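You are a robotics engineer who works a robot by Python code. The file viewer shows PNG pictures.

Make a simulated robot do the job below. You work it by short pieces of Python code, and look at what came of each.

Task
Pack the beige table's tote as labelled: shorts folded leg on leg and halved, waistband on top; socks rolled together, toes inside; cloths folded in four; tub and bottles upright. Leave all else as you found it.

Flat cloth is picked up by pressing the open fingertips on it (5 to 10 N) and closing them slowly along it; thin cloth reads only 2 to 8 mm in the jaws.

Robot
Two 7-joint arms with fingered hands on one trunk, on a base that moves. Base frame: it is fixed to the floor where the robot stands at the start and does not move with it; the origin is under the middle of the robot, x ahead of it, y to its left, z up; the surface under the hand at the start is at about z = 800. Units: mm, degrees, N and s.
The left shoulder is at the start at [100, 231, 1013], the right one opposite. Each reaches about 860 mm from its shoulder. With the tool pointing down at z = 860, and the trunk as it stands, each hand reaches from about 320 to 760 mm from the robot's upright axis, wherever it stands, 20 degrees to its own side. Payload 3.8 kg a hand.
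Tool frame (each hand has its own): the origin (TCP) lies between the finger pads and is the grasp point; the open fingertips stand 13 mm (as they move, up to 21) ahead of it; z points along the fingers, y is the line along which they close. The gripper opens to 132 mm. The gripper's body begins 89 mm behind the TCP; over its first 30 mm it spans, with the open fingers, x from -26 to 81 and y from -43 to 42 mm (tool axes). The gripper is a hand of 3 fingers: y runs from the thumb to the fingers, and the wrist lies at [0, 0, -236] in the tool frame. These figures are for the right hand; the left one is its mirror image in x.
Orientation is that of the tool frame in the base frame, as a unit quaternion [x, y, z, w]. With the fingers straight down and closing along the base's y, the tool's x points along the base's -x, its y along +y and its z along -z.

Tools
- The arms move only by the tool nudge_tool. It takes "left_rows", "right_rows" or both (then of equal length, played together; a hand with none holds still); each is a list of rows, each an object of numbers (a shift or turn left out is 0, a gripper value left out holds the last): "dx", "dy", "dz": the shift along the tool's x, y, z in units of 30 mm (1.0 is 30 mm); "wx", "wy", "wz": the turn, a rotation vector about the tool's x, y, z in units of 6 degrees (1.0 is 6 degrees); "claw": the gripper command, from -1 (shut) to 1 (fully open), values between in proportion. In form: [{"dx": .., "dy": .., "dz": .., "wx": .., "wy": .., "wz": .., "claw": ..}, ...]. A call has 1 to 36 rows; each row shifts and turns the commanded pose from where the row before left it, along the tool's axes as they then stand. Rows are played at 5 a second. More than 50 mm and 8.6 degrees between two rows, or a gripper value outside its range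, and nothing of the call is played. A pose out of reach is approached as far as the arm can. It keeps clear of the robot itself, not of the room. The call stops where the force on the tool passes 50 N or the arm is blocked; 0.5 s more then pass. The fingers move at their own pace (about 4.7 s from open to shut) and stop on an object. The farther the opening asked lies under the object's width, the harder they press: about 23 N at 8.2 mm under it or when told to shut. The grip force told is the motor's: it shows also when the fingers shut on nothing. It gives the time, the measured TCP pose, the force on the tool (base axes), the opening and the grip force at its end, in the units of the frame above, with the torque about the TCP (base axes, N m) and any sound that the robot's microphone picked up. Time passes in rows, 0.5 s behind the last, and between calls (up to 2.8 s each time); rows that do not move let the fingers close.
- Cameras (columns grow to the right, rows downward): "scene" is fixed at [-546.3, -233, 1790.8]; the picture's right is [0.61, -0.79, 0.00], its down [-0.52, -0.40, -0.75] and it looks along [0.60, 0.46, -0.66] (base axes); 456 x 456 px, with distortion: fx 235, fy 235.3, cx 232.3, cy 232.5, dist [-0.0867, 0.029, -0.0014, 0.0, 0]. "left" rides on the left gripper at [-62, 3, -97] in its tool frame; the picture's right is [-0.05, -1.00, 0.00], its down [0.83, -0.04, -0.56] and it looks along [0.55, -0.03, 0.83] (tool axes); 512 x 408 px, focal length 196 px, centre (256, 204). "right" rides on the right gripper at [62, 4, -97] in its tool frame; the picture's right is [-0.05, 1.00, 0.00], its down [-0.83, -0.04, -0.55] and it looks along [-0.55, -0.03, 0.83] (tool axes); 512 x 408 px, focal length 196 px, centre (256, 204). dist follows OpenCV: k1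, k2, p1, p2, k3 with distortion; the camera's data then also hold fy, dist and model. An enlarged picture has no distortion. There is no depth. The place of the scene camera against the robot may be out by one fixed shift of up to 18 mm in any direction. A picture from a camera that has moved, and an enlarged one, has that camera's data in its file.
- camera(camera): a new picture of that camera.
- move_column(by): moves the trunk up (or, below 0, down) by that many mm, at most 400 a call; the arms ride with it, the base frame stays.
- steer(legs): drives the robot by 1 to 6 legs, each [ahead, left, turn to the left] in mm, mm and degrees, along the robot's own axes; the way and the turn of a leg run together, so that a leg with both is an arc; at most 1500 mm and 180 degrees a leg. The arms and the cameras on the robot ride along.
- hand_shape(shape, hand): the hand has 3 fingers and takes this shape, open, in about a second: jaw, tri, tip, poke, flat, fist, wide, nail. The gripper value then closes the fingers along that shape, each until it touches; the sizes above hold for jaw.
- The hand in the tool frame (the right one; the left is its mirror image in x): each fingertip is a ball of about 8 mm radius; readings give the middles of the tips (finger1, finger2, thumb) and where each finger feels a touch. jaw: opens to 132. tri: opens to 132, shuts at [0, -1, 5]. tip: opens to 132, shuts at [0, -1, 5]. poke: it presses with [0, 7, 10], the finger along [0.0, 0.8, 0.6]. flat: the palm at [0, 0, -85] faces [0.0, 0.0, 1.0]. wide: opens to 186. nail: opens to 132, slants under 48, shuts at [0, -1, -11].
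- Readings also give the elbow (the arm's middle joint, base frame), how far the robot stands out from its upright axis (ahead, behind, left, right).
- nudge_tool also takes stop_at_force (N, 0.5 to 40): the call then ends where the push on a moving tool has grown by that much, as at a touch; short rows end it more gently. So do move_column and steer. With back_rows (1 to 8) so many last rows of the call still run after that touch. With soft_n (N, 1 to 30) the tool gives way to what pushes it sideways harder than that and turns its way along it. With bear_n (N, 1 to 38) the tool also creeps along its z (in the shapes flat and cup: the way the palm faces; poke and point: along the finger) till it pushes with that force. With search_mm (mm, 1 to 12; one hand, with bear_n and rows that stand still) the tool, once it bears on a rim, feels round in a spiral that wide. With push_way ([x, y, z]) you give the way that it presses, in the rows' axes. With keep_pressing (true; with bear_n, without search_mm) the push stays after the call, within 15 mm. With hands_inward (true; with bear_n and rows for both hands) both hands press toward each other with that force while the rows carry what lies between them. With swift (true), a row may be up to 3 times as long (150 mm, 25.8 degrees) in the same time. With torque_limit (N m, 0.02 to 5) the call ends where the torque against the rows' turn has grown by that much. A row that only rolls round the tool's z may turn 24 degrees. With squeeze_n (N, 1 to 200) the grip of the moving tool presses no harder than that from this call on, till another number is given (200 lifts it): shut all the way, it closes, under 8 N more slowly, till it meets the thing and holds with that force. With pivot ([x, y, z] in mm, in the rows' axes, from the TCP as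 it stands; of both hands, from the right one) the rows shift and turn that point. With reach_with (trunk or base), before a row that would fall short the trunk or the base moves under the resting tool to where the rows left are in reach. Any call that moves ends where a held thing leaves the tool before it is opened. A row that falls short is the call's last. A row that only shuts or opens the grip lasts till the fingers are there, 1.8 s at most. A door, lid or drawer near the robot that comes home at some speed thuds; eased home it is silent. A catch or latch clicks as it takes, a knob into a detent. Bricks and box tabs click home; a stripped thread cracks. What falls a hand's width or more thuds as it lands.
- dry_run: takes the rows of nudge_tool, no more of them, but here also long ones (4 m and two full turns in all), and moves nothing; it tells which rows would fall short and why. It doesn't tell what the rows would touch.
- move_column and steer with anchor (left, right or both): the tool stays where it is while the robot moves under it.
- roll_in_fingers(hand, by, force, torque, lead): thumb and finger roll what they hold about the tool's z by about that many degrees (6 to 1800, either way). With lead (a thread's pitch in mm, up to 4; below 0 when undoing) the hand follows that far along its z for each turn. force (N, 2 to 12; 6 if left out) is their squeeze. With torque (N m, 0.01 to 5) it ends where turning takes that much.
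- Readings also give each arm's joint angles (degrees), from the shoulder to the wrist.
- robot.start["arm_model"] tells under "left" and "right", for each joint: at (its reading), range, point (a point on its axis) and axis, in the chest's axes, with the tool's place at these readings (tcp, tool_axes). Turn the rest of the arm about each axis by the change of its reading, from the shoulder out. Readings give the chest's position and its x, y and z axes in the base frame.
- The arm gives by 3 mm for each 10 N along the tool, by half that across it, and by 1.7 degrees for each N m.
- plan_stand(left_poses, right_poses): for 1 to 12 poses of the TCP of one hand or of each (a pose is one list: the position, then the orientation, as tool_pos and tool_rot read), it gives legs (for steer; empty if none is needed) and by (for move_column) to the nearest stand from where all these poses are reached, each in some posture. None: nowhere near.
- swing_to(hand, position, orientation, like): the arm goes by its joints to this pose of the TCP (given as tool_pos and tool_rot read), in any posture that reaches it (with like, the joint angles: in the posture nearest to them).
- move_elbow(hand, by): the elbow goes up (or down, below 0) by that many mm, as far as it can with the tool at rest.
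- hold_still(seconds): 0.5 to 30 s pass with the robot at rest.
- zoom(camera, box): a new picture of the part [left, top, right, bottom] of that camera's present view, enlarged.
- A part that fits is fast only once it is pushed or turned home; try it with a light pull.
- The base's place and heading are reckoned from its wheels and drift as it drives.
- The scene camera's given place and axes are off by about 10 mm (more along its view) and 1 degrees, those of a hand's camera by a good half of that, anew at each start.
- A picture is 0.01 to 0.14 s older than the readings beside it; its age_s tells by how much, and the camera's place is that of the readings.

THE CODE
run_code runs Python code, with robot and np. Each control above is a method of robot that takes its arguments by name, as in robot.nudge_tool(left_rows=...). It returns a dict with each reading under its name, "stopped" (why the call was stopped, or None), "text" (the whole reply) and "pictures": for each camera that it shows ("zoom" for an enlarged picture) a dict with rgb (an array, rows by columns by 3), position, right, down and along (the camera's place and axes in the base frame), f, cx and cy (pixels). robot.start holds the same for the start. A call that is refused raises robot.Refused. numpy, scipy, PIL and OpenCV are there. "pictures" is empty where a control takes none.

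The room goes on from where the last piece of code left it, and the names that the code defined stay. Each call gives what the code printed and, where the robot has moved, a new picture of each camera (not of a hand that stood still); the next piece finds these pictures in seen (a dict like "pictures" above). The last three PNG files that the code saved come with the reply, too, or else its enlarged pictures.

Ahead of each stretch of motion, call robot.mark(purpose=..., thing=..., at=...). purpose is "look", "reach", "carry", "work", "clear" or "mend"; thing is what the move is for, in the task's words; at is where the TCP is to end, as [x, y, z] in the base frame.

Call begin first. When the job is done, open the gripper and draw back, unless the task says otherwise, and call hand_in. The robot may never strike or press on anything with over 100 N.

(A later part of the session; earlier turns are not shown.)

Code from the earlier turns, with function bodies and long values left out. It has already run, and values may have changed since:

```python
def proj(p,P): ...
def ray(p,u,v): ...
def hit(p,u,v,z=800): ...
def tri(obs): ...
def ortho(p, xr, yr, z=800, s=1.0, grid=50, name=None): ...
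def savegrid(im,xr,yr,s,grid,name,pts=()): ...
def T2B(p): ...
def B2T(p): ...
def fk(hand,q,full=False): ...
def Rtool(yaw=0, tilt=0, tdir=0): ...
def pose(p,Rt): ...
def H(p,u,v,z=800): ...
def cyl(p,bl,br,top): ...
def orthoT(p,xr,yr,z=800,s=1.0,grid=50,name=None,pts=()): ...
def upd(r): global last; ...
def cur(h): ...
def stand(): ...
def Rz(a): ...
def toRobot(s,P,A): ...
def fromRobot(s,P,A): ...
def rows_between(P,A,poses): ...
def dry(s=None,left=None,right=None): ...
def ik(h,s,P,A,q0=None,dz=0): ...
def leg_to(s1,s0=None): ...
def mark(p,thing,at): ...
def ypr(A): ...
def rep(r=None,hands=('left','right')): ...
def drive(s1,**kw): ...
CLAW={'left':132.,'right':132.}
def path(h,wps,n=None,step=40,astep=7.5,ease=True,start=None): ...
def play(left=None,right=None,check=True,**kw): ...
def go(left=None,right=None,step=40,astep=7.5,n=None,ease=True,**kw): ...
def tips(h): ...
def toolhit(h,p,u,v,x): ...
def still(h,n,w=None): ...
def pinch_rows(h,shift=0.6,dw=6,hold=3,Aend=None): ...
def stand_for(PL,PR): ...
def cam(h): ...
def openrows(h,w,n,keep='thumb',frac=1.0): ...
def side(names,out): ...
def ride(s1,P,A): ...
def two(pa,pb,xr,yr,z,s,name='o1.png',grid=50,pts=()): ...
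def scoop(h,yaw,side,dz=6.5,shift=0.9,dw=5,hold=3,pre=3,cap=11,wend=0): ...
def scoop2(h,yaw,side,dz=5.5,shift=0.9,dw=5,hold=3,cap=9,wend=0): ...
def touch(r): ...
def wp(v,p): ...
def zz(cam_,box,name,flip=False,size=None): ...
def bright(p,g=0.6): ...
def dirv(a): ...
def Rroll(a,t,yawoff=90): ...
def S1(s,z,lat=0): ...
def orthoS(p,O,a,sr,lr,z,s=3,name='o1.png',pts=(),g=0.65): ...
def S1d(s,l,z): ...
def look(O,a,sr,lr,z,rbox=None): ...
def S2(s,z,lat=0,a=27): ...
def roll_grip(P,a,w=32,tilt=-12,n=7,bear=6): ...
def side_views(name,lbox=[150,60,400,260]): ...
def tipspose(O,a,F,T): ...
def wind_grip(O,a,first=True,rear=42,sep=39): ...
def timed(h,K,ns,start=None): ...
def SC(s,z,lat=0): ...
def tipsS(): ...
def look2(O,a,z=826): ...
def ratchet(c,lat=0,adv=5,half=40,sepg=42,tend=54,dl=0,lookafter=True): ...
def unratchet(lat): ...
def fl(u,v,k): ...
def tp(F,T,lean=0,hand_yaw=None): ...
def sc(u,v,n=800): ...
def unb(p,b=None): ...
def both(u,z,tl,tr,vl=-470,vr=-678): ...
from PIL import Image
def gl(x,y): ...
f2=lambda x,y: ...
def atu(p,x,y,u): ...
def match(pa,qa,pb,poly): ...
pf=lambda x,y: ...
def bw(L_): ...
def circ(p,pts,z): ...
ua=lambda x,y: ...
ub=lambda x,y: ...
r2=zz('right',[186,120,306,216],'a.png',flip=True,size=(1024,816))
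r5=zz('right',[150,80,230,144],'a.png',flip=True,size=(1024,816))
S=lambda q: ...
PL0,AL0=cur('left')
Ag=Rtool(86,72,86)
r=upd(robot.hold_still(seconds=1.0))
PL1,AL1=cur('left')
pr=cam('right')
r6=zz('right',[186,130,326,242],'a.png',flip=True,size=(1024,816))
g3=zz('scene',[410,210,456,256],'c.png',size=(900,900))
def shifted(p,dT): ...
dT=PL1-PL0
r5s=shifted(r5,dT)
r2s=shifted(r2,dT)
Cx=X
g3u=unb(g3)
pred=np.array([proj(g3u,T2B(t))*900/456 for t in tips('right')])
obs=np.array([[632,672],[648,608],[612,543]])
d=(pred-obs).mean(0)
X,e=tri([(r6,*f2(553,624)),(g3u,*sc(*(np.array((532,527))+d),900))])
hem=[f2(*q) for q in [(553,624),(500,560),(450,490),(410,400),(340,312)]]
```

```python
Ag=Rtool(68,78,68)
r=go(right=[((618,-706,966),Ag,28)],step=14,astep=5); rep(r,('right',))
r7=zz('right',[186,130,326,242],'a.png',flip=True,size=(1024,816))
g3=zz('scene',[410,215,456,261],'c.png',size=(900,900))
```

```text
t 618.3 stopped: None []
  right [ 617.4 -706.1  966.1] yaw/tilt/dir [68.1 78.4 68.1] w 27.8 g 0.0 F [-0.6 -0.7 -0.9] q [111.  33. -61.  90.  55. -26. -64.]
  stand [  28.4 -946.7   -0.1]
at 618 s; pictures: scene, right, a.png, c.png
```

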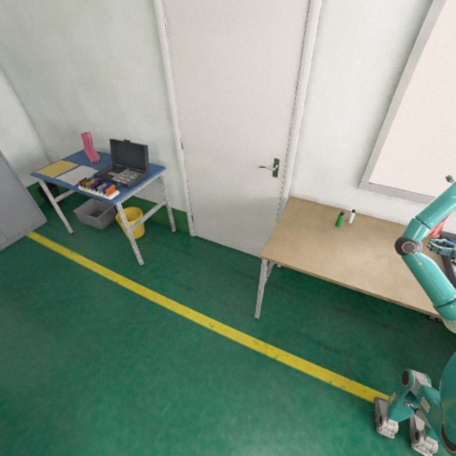

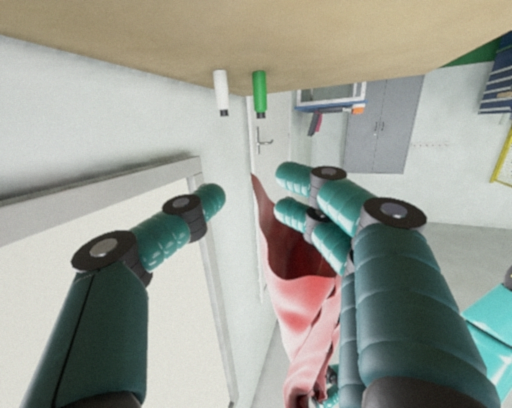

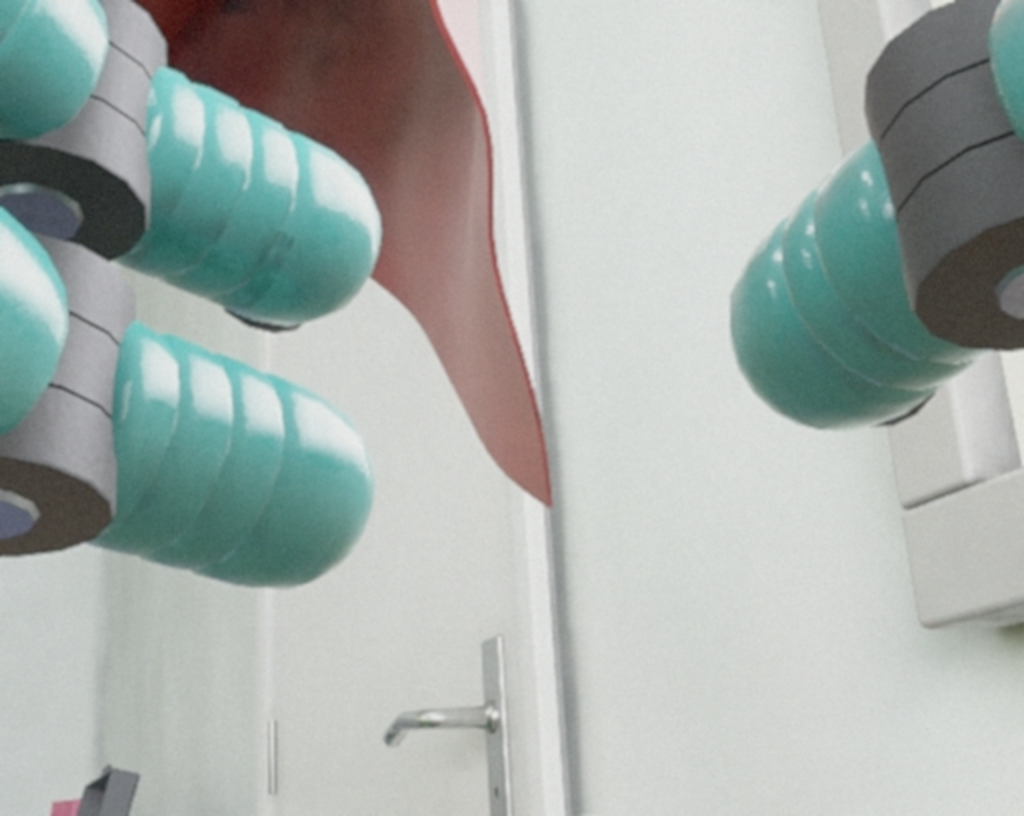

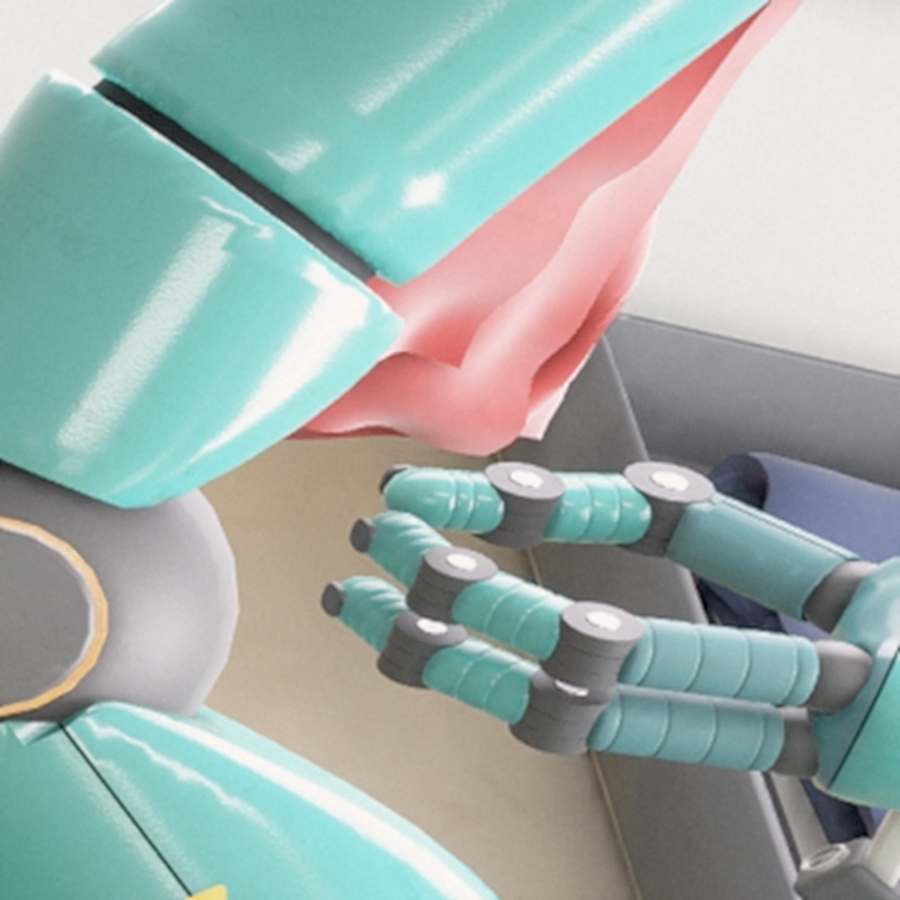

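```python
X,e=tri([(r7,*f2(551,505)),(r6,*f2(553,624))]); print(B2T(X),e)
X,e=tri([(r7,*f2(551,505)),(r6,*f2(553,624)),(r5s,*f2(668,625)),(r2s,*f2(927,723))]); print(B2T(X),e)
hem=[f2(*q) for q in [(553,624),(530,592),(500,560),(470,520),(445,483),(410,400),(380,360),(340,312)]]
for q in [(543,430),(520,340),(495,250),(489,130),(435,5)]: print(match(r7,f2(*q),r6,hem))
far=[f2(*q) for q in [(553,624),(525,560),(500,420),(478,330),(470,190),(437,75),(425,0)]]
for q in [(505,472),(465,410),(415,315),(375,280)]: print('far',match(r7,f2(*q),r6,far))
```

```text
[ 648.4 -644.4  965.1] [1.0161452144314793, 1.0161452144315977]
[ 647.5 -649.5  964.6] [1.8781827559599291, 0.9868959368148899, 3.9293960663854715, 2.769203753246852]
(array([ 641.6, -656.9,  971.7]), 0.03129101375851914, array([257.3, 123. ]))
(array([ 635. , -666.5,  979. ]), 0.02808141238934122, array([279.2, 151.2]))
(array([ 630.4, -671.8,  987.2]), 0.08658182894369952, array([296.1, 182.2]))
(array([ 625.2, -683.7,  995.2]), 0.021261437117955157, array([315.8, 219.7]))
(array([ 617.8, -691. , 1003.1]), 1.3078831658420902, array([342., 252.]))
far (array([ 647.1, -632.1,  973.2]), 0.08728399714253879, array([247.1, 122.5]))
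far (array([ 646.5, -619.6,  985.6]), 0.08016525103190397, array([254.7, 157. ]))
far (array([ 645.5, -601.8, 1006.7]), 0.03497602897560441, array([264.3, 207.3]))
far (array([ 645.3, -581.5, 1020.8]), 0.13160090265398197, array([270.3, 232.1]))
at 618 s; pictures: none, as the robot has not moved
```

```python
Ag=Rtool(71,76,71); Pg=np.array([640,-649.5,985])
r=go(right=[((631,-676,972),Ag,26),(Pg,Ag,24)],step=14); rep(r,('right',))
r7=zz('right',[166,116,346,260],'a.png',flip=True,size=(1024,816))
```

```text
t 619.8 stopped: None []
  right [ 640.3 -648.8  985.5] yaw/tilt/dir [70.9 76.  70.9] w 24.4 g 0.1 F [-0.7 -0.8 -0.9] q [121.  24. -66.  71.  82. -22. -85.]
  stand [  28.4 -946.7   -0.1]
at 620 s; pictures: scene, right, a.png
```

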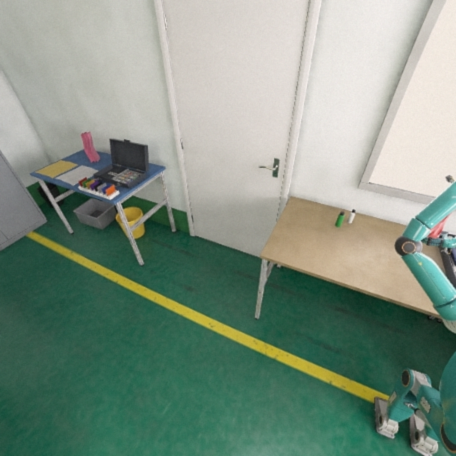

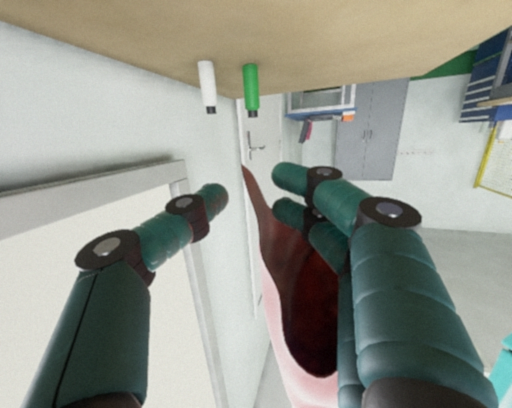

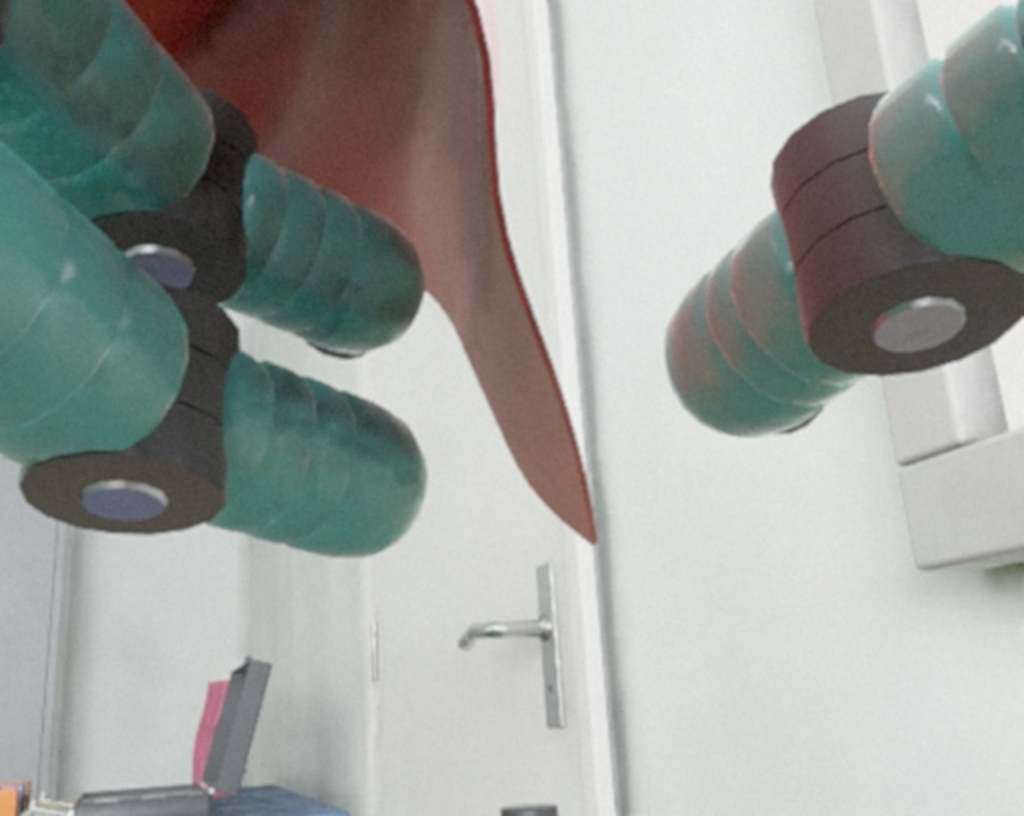

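```python
q=proj(r7,T2B(np.array([648,-646,965.]))); q=np.array([(512-q[0])*2,(408-q[1])*2]); print(q)
if np.linalg.norm(q-[596,543])<35:
    r=play(right=timed('right',[(Pg,Ag,0),(Pg,Ag,0)],[4,4])); rep(r,('right',))
r7=zz('right',[146,100,366,276],'a.png',flip=True,size=(1024,816))
```

```text
[588.8 545.9]
t 623.4 stopped: None []
  right [ 640.1 -650.1  984.8] yaw/tilt/dir [70.9 76.  70.9] w 0.0 g 22.6 F [-0.7 -0.7 -0.7] q [121.  24. -67.  71.  81. -22. -85.]
  stand [  28.4 -946.7   -0.1]
at 624 s; pictures: scene, right, a.png
```

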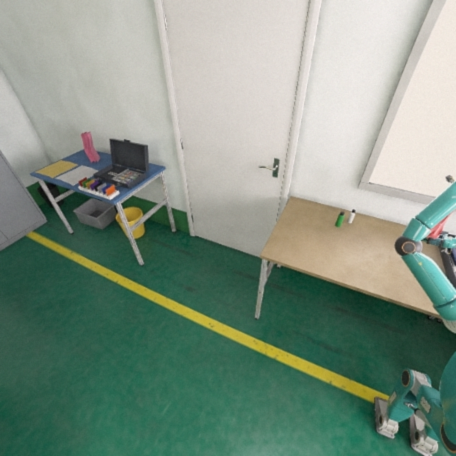

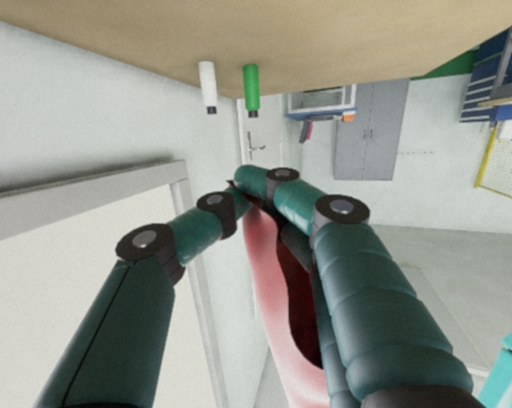

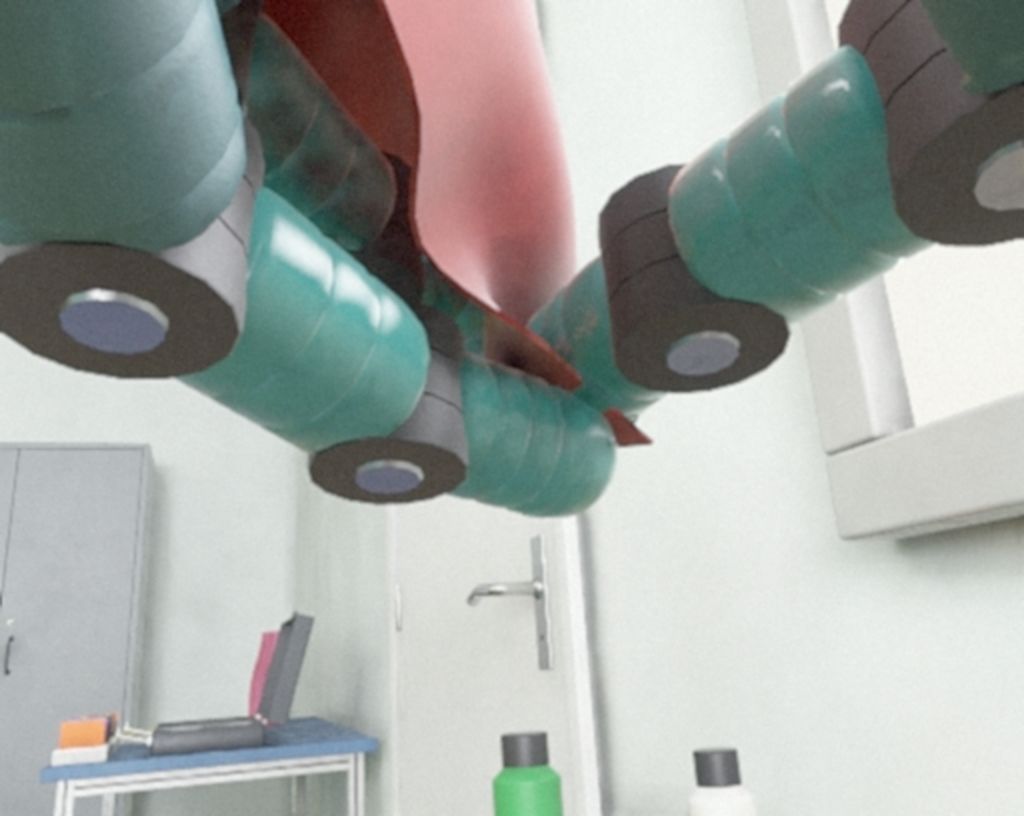

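```python
mark('mend','red cloth',(655,-670,1190))
r=drive((36,-660,0),anchor='both'); rep(r)
```

```text
t 630.6 stopped: None []
  left [ 561.  -649.2 1254.8] yaw/tilt/dir [ 23.9  48.3 -25.2] w 1.4 g 23.2 F [ 0.7 -0.8 -0.8] q [159.  54. -59.  85. -90.  96.  17.]
  right [ 641.1 -654.9  984.7] yaw/tilt/dir [70.7 75.9 70.6] w 0.0 g 22.9 F [-0.7 -0.5 -0.8] q [  98.   65.  -47.  103.  112.  -31. -115.]
  stand [  32.2 -657.5   -0.5]
at 631 s; pictures: scene, right, left
```

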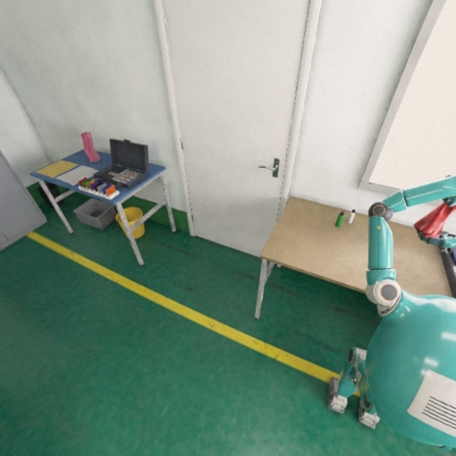

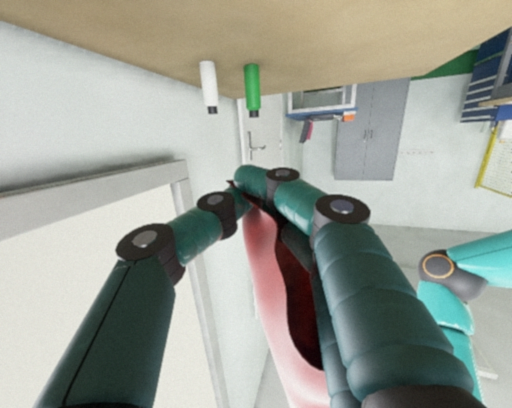

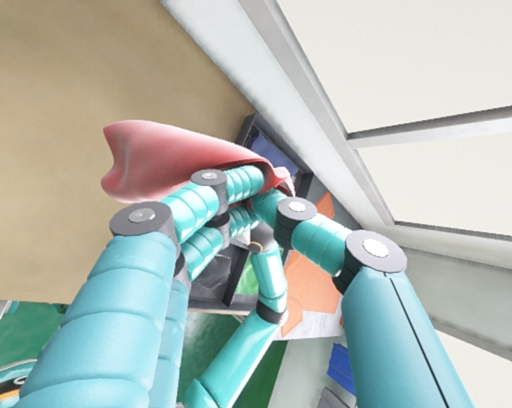

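```python
r=go(left=[((592,-525,1195),Rtool(72,52,-52),0),((610,-495,1075),Rtool(110,58,-70),0)],
     right=[((645,-680,1055),Rtool(84,55,50),0),((655,-665,1190),Rtool(90,55,0),0)],step=24,astep=6.5); rep(r)
r7=zz('right',[146,100,366,276],'c.png',flip=True,size=(800,640))
```

```text
t 635.5 stopped: None []
  left [ 609.9 -494.9 1074.9] yaw/tilt/dir [110.   57.9 -70. ] w 1.0 g 22.9 F [ 0.7 -0.6 -0.5] q [113.  88. -49.  95. -47.  64.  58.]
  right [ 655.  -665.  1190.3] yaw/tilt/dir [89.7 54.8  0. ] w 0.0 g 22.8 F [-0.7  0.  -0.7] q [ 158.   45.  -74.   82.   72.  -92. -112.]
  stand [  32.2 -657.5   -0.5]
at 636 s; pictures: scene, right, left, c.png
```

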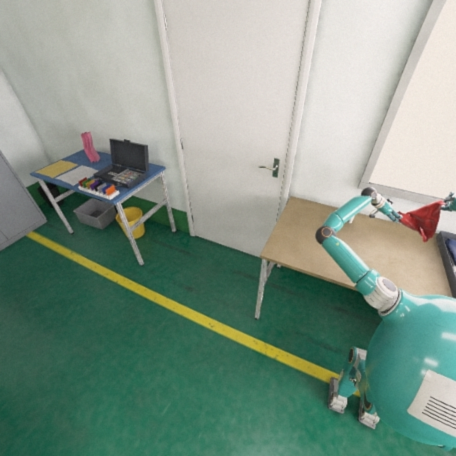

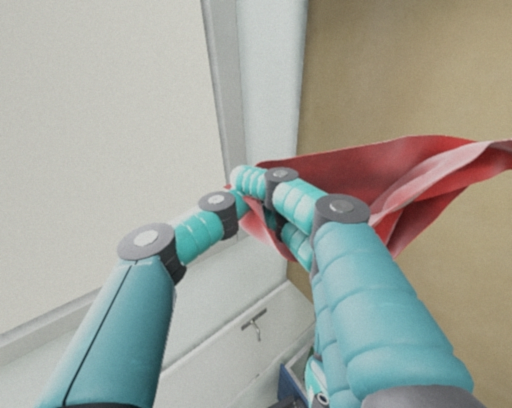

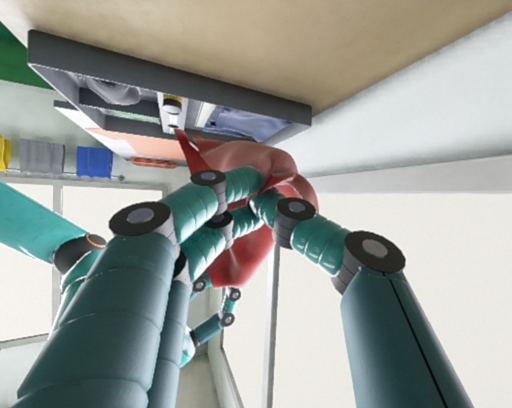

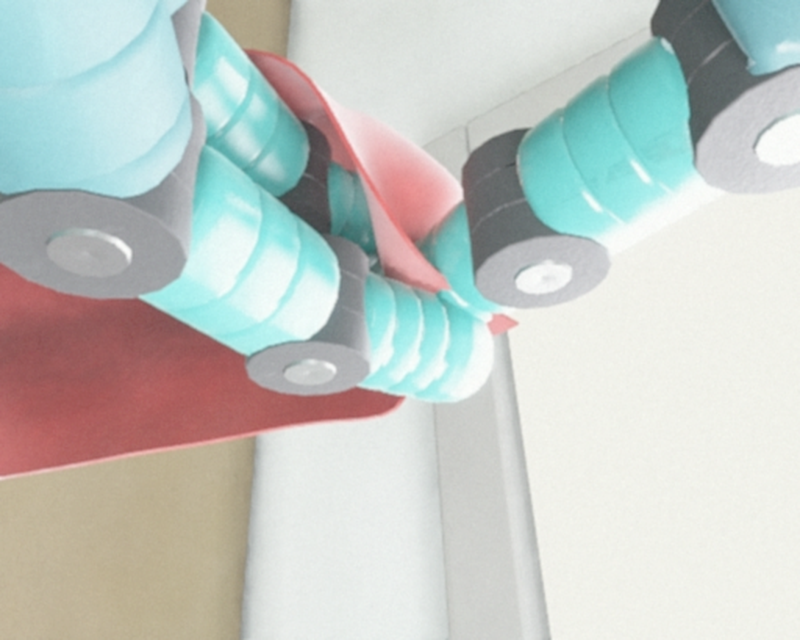

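```python
P,A=cur('left')
rows=timed('left',[(P,A,22),(P+[-6,6,-12],A,32)],[4,2])
c=CLAW['left']; CLAW['left']=32
rows+=path('left',[((598,-500,975),Rtool(112,55,-68),32)],n=5,start=rows[-1][:2]); CLAW['left']=c
r=play(left=rows); r=upd(robot.hold_still(seconds=1.5)); rep(r)
pl=cam('left'); pr=cam('right'); Image.fromarray(pl['rgb'][::-1,::-1]).resize((1024,816)).save('a.png')
gs=zz('scene',[386,185,456,265],'b.png',size=(900,900))
```

```text
t 641.4 stopped: None []
  left [ 598.3 -500.   975.2] yaw/tilt/dir [112.1  55.2 -68. ] w 30.0 g 0.1 F [ 0.7 -0.7 -0.6] q [101.  93. -51. 107. -51.  51.  57.]
  right [ 655.  -664.5 1190.1] yaw/tilt/dir [89.7 54.8  0.3] w 0.0 g 22.5 F [-0.6  0.  -0.8] q [ 158.   45.  -74.   82.   72.  -92. -111.]
  stand [  32.1 -657.4   -0.5]
at 644 s; pictures: scene, left, a.png, b.png
```

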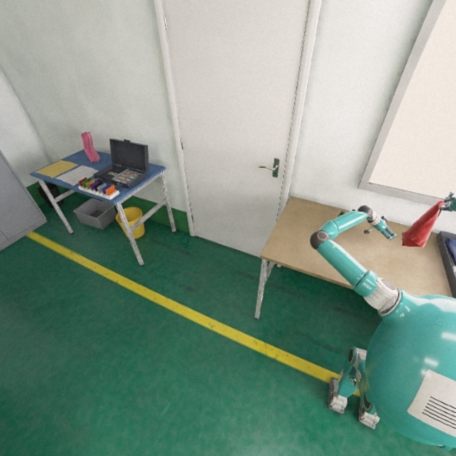

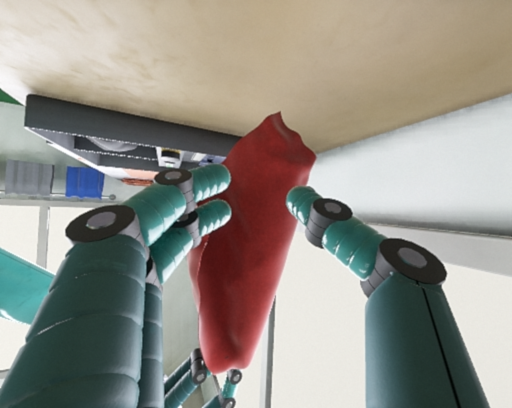

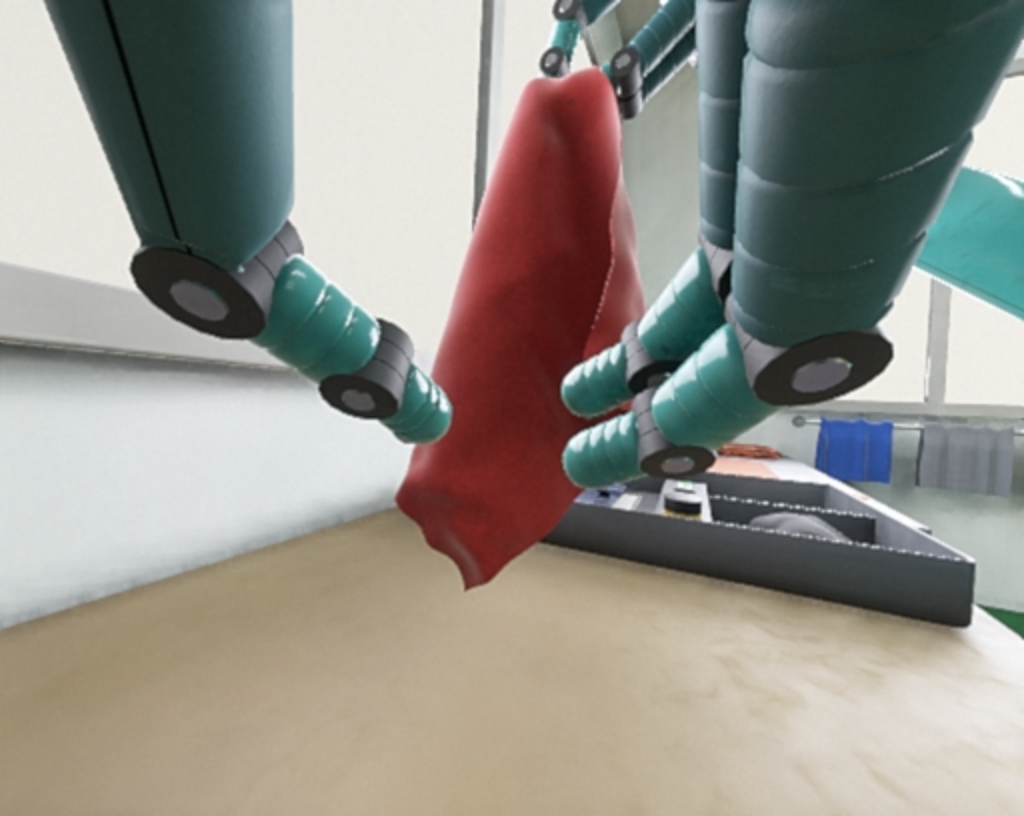

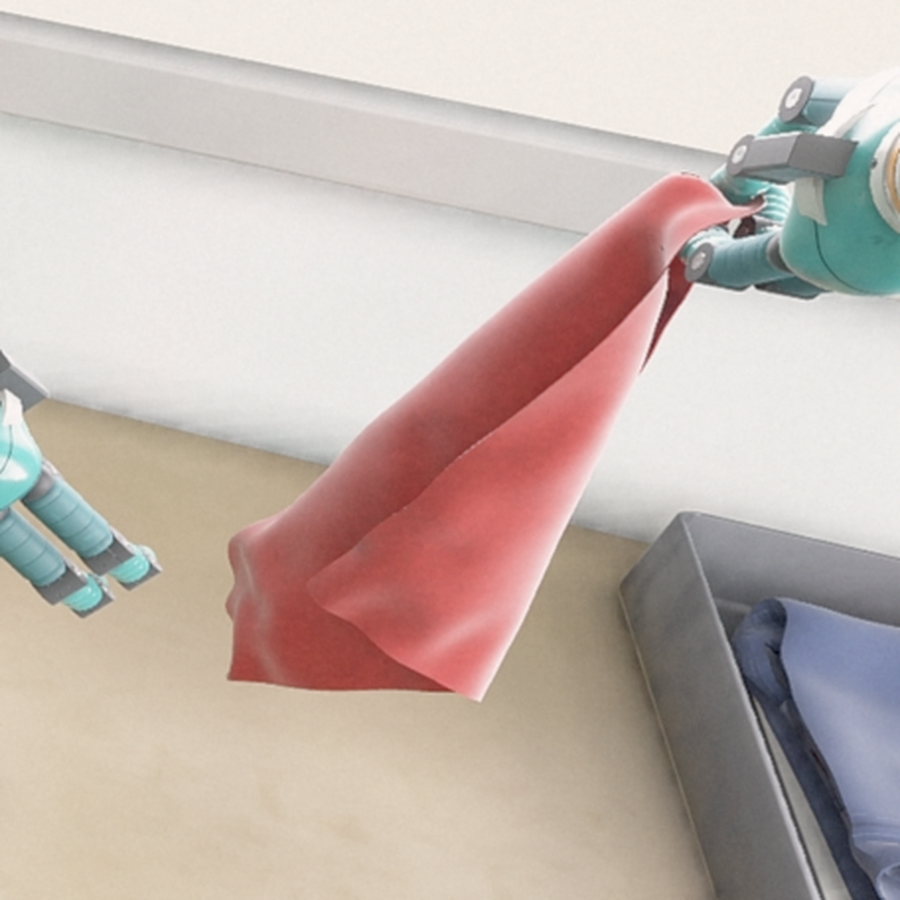

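```python
g1=zz('left',[150,170,300,290],'a.png',flip=True,size=(1024,816))
gs=zz('scene',[388,212,430,254],'b.png',size=(900,900)); gsu=unb(gs)
print(np.array([proj(gsu,T2B(t))*900/456 for t in tips('left')]))
```

```text
[[ 50.4 556.6]
 [135.8 507.2]
 [  5.8 410.5]]
at 645 s; pictures: a.png, b.png
```

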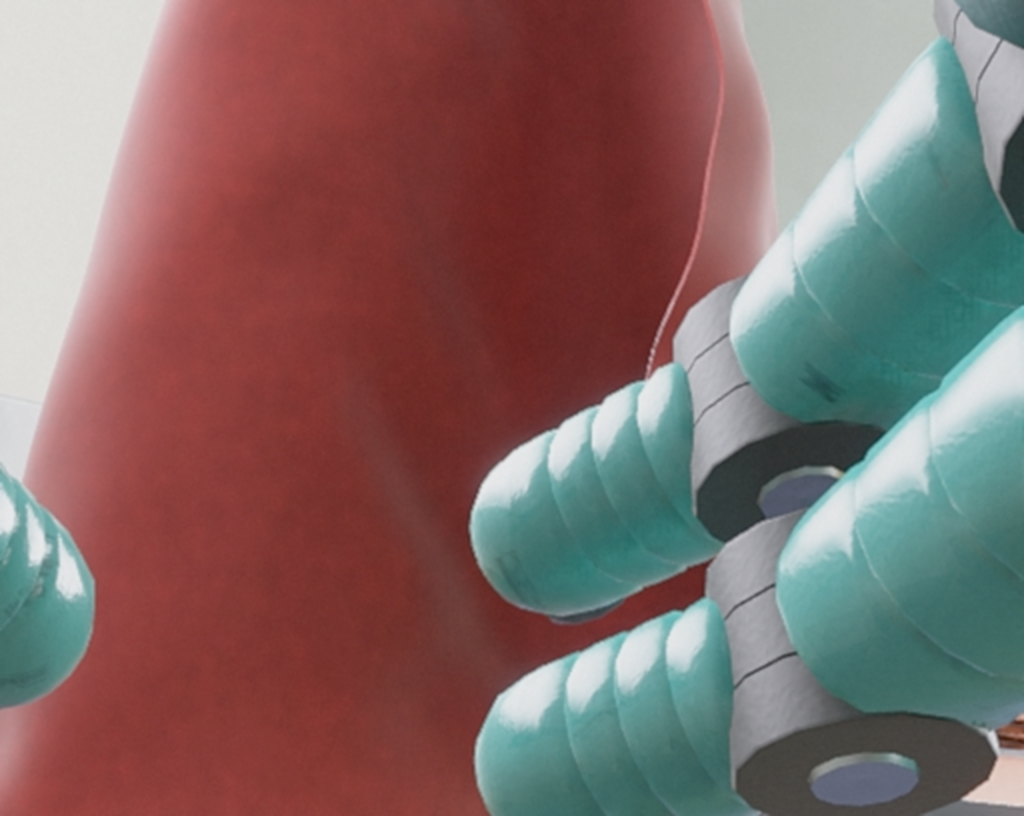

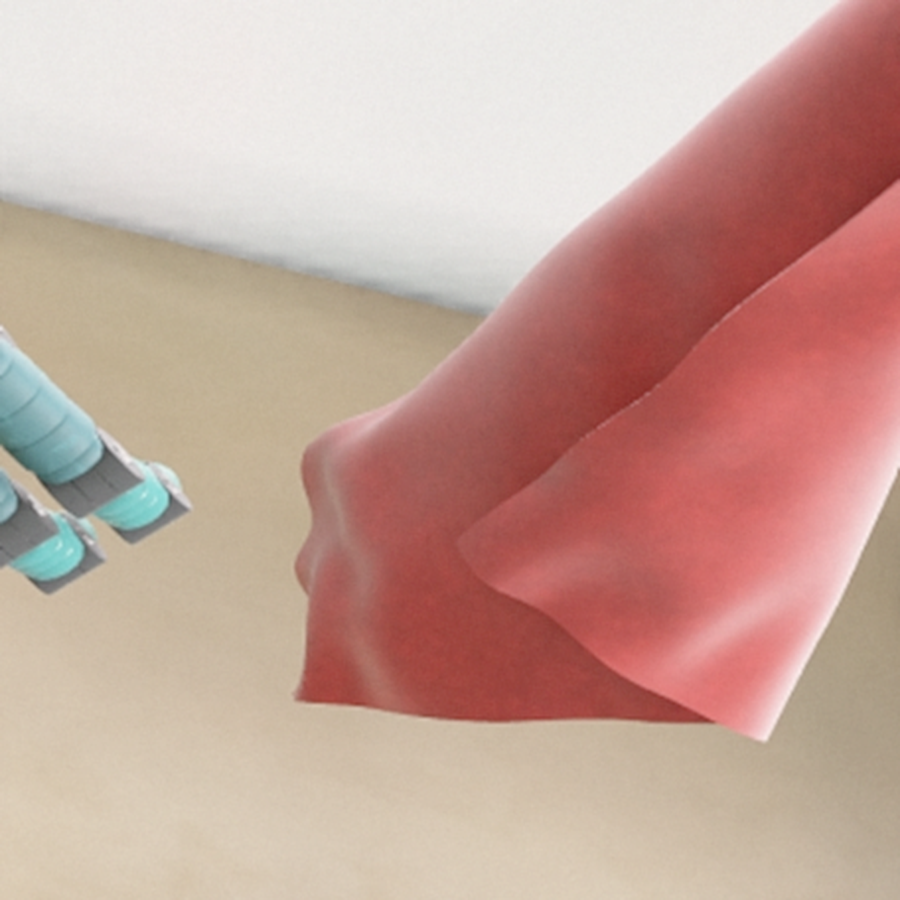

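```python
d=np.array([-5,8]); S=lambda q: sc(*(np.array(q)+d),900)
hem=[S(q) for q in [(456,543),(480,518),(545,472),(590,435),(650,392),(720,320),(810,252),(898,182)]]
for q in [(647,377),(662,325),(695,250),(708,170),(723,75),(707,2)]: print(match(g1,f2(*q),gsu,hem))
for u in (600,606,612,618,624): 
    X=atu(gsu,*S((456,543)),u); q=proj(g1,T2B(X)); print(X.round(),(512-q[0])*2,(408-q[1])*2)
X,e=tri([(pl,*pf(467,589)),(gsu,*S((297,698)))]); print('low',B2T(X),e)
hemb=[S(q) for q in [(297,698),(305,640),(305,590),(297,560),(312,515),(303,470)]]
for q in [(445,555),(425,535),(400,500)]: print('body',match(pl,pf(*q),gsu,hemb))
hemb=[S(q) for q in [(297,698),(400,715),(500,722),(710,722),(767,741)]]
for q in [(510,562),(545,535),(580,492)]: print('body2',match(pl,pf(*q),gsu,hemb))
```

```text
(array([ 585.4, -594.1, 1008.2]), 0.008356767247394821, array([258.8, 253.6]))
(array([ 583.9, -595.8, 1016.1]), 0.025617246445160103, array([271.3, 244.8]))
(array([ 579.8, -596.2, 1027. ]), 0.05542725692923273, array([284.6, 234.1]))
(array([ 579. , -599.4, 1039.6]), 0.07601417335479278, array([305.8, 217.7]))
(array([ 578.1, -603.1, 1054.8]), 0.12171844388857397, array([331.7, 197.6]))
(array([ 581.3, -606.3, 1067.4]), 0.05564793692745318, array([352.5, 176.3]))
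[ 600. -595.  979.] 541.4340874977067 572.3237078383847
[ 606. -598.  975.] 505.9183643566123 596.756576070097
[ 612. -600.  971.] 471.96831970035316 620.1123434368996
[ 618. -603.  966.] 439.48265409899614 642.4606983867403
[ 624. -605.  962.] 408.3686224021683 663.8654444927354
low [ 675.9 -615.5  857.8] [2.7002346694837622, 2.700234669483798]
body (array([ 690.5, -612.2,  875.6]), 0.001696139011846065, array([152. , 322.2]))
body (array([ 702.2, -605.7,  888.6]), 0.035257225091048394, array([148.5, 289.9]))
body (array([ 717.6, -598.5,  910.7]), 0.2728645905763585, array([151. , 242.2]))
body2 (array([ 639.7, -601.1,  886.5]), 0.9338168177350735, array([147.9, 357.7]))
body2 (array([ 620.4, -605.7,  903.5]), 0.024004400767954914, array([174.9, 362.2]))
body2 (array([ 610.1, -642.2,  922.3]), 0.08345936624244621, array([272.8, 369.9]))
at 645 s; pictures: none, as the robot has not moved
```

```python
Ag=Rtool(85,55,-95)
mark('mend','red cloth',(588,-604,1002))
r=go(left=[((592,-552,1000),Ag,26)],step=16,astep=6); rep(r,('left',))
g2=zz('left',[166,130,346,274],'a.png',flip=True,size=(1024,816))
gs2=zz('scene',[395,215,430,250],'b.png',size=(900,900)); gs2u=unb(gs2)
print(np.array([proj(gs2u,T2B(t))*900/456 for t in tips('left')]))
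```

```text
t 646.9 stopped: None []
  left [ 591.7 -552.3  999.8] yaw/tilt/dir [ 84.8  54.8 -95.1] w 26.2 g 0.1 F [ 0.9 -0.7 -0.7] q [108.  74. -50.  86. -43.  76.  37.]
  stand [  32.1 -657.4   -0.5]
[[143.2 574.6]
 [261.5 528.3]
 [206.1 432.2]]
at 647 s; pictures: scene, left, a.png, b.png
```

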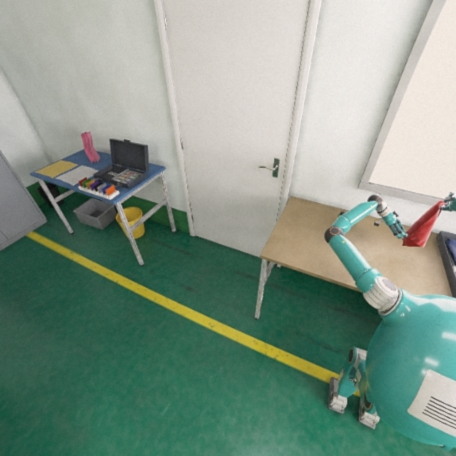

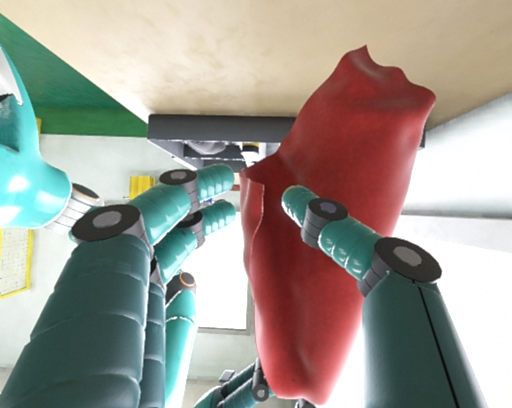

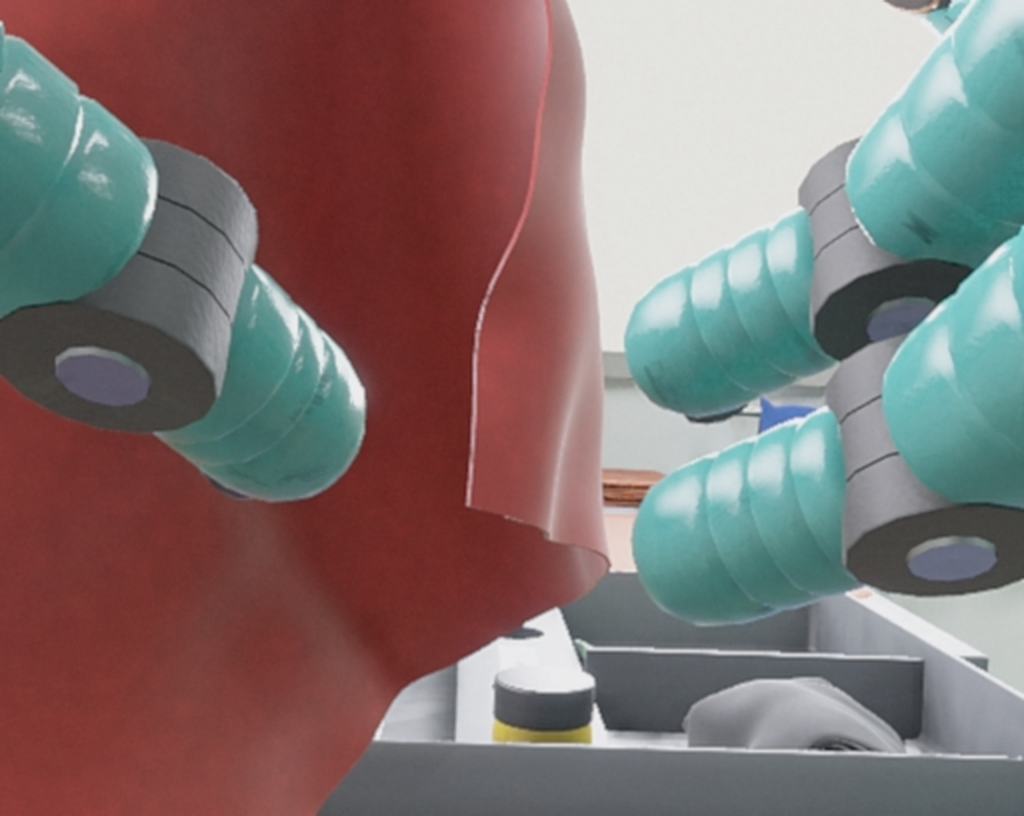

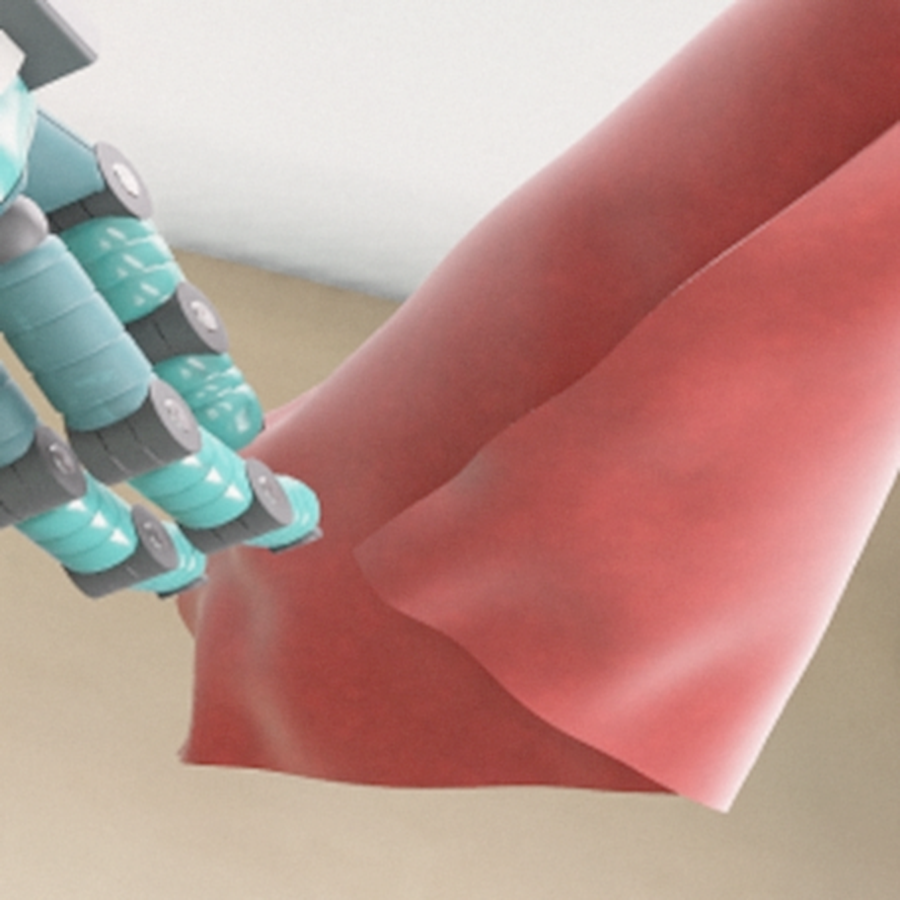

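```python
d=np.array([-22,17]); S=lambda q: sc(*(np.array(q)+d),900)
X,e=tri([(g2,*f2(468,505)),(gs2u,*S((354,552)))]); print('corner',B2T(X),e)
hem=[S(q) for q in [(354,552),(385,523),(450,478),(500,432),(590,372),(665,298),(780,215)]]
for q in [(472,410),(480,320),(520,230),(540,110)]: print('side',match(g2,f2(*q),gs2u,hem))
hem=[S(q) for q in [(354,552),(370,585),(400,610),(450,635),(540,715),(727,812)]]
for q in [(510,517),(548,535),(590,552)]: print('bot',match(g2,f2(*q),gs2u,hem))
h1=[f2(*q) for q in [(647,377),(662,325),(695,250),(708,170),(723,75),(707,2)]]
for q in [(480,320),(520,230),(540,110)]: print('2v',match(g2,f2(*q),g1,h1))
```

```text
corner [ 594.2 -586.4  985.3] [0.7609374207437752, 0.7609374207437894]
side (array([ 594.5, -590.2,  998.7]), 0.07804412551006336, array([195.3, 265.7]))
side (array([ 593.8, -593.7, 1011.2]), 0.018339183194035682, array([220.3, 247.6]))
side (array([ 588.6, -593.4, 1024. ]), 0.042691840960095824, array([236.9, 232.3]))
side (array([ 586.1, -598.1, 1042.1]), 0.012737450036260067, array([273.6, 206.5]))
bot (array([ 588.8, -587.6,  984.3]), 0.03830876218869903, array([172.4, 296.9]))
bot (array([ 582.7, -595.1,  980.8]), 0.02026416711767433, array([189.9, 316.4]))
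bot (array([ 573.5, -616.7,  975. ]), 0.013167757042547553, array([243.6, 354.1]))
2v (array([ 592.2, -633.4, 1013.3]), 0.5760026710938985, array([188.5, 219.5]))
2v (array([ 586.4, -627.4, 1028.3]), 0.05326113120492329, array([172.5, 264.9]))
2v (array([ 583.4, -633.7, 1050.2]), 0.07502675466046774, array([157.7, 324.6]))
at 647 s; pictures: none, as the robot has not moved
```

```python
Ag=Rtool(76,55,-104); Pg=np.array([586,-602.5,1002.5])
r=go(left=[((592,-578,1002),Ag,26),(Pg,Ag,26)],step=12); rep(r,('left',))
g2=zz('left',[166,130,346,274],'a.png',flip=True,size=(1024,816))
gs2=zz('scene',[400,218,430,248],'b.png',size=(900,900))
```

```text
t 648.6 stopped: None []
  left [ 586.2 -602.  1002.4] yaw/tilt/dir [  76.4   54.8 -103.5] w 26.2 g 0.1 F [ 0.7 -0.5 -0.6] q [112.  65. -51.  81. -44.  80.  34.]
  stand [  32.1 -657.4   -0.5]
at 649 s; pictures: scene, left, a.png, b.png
```

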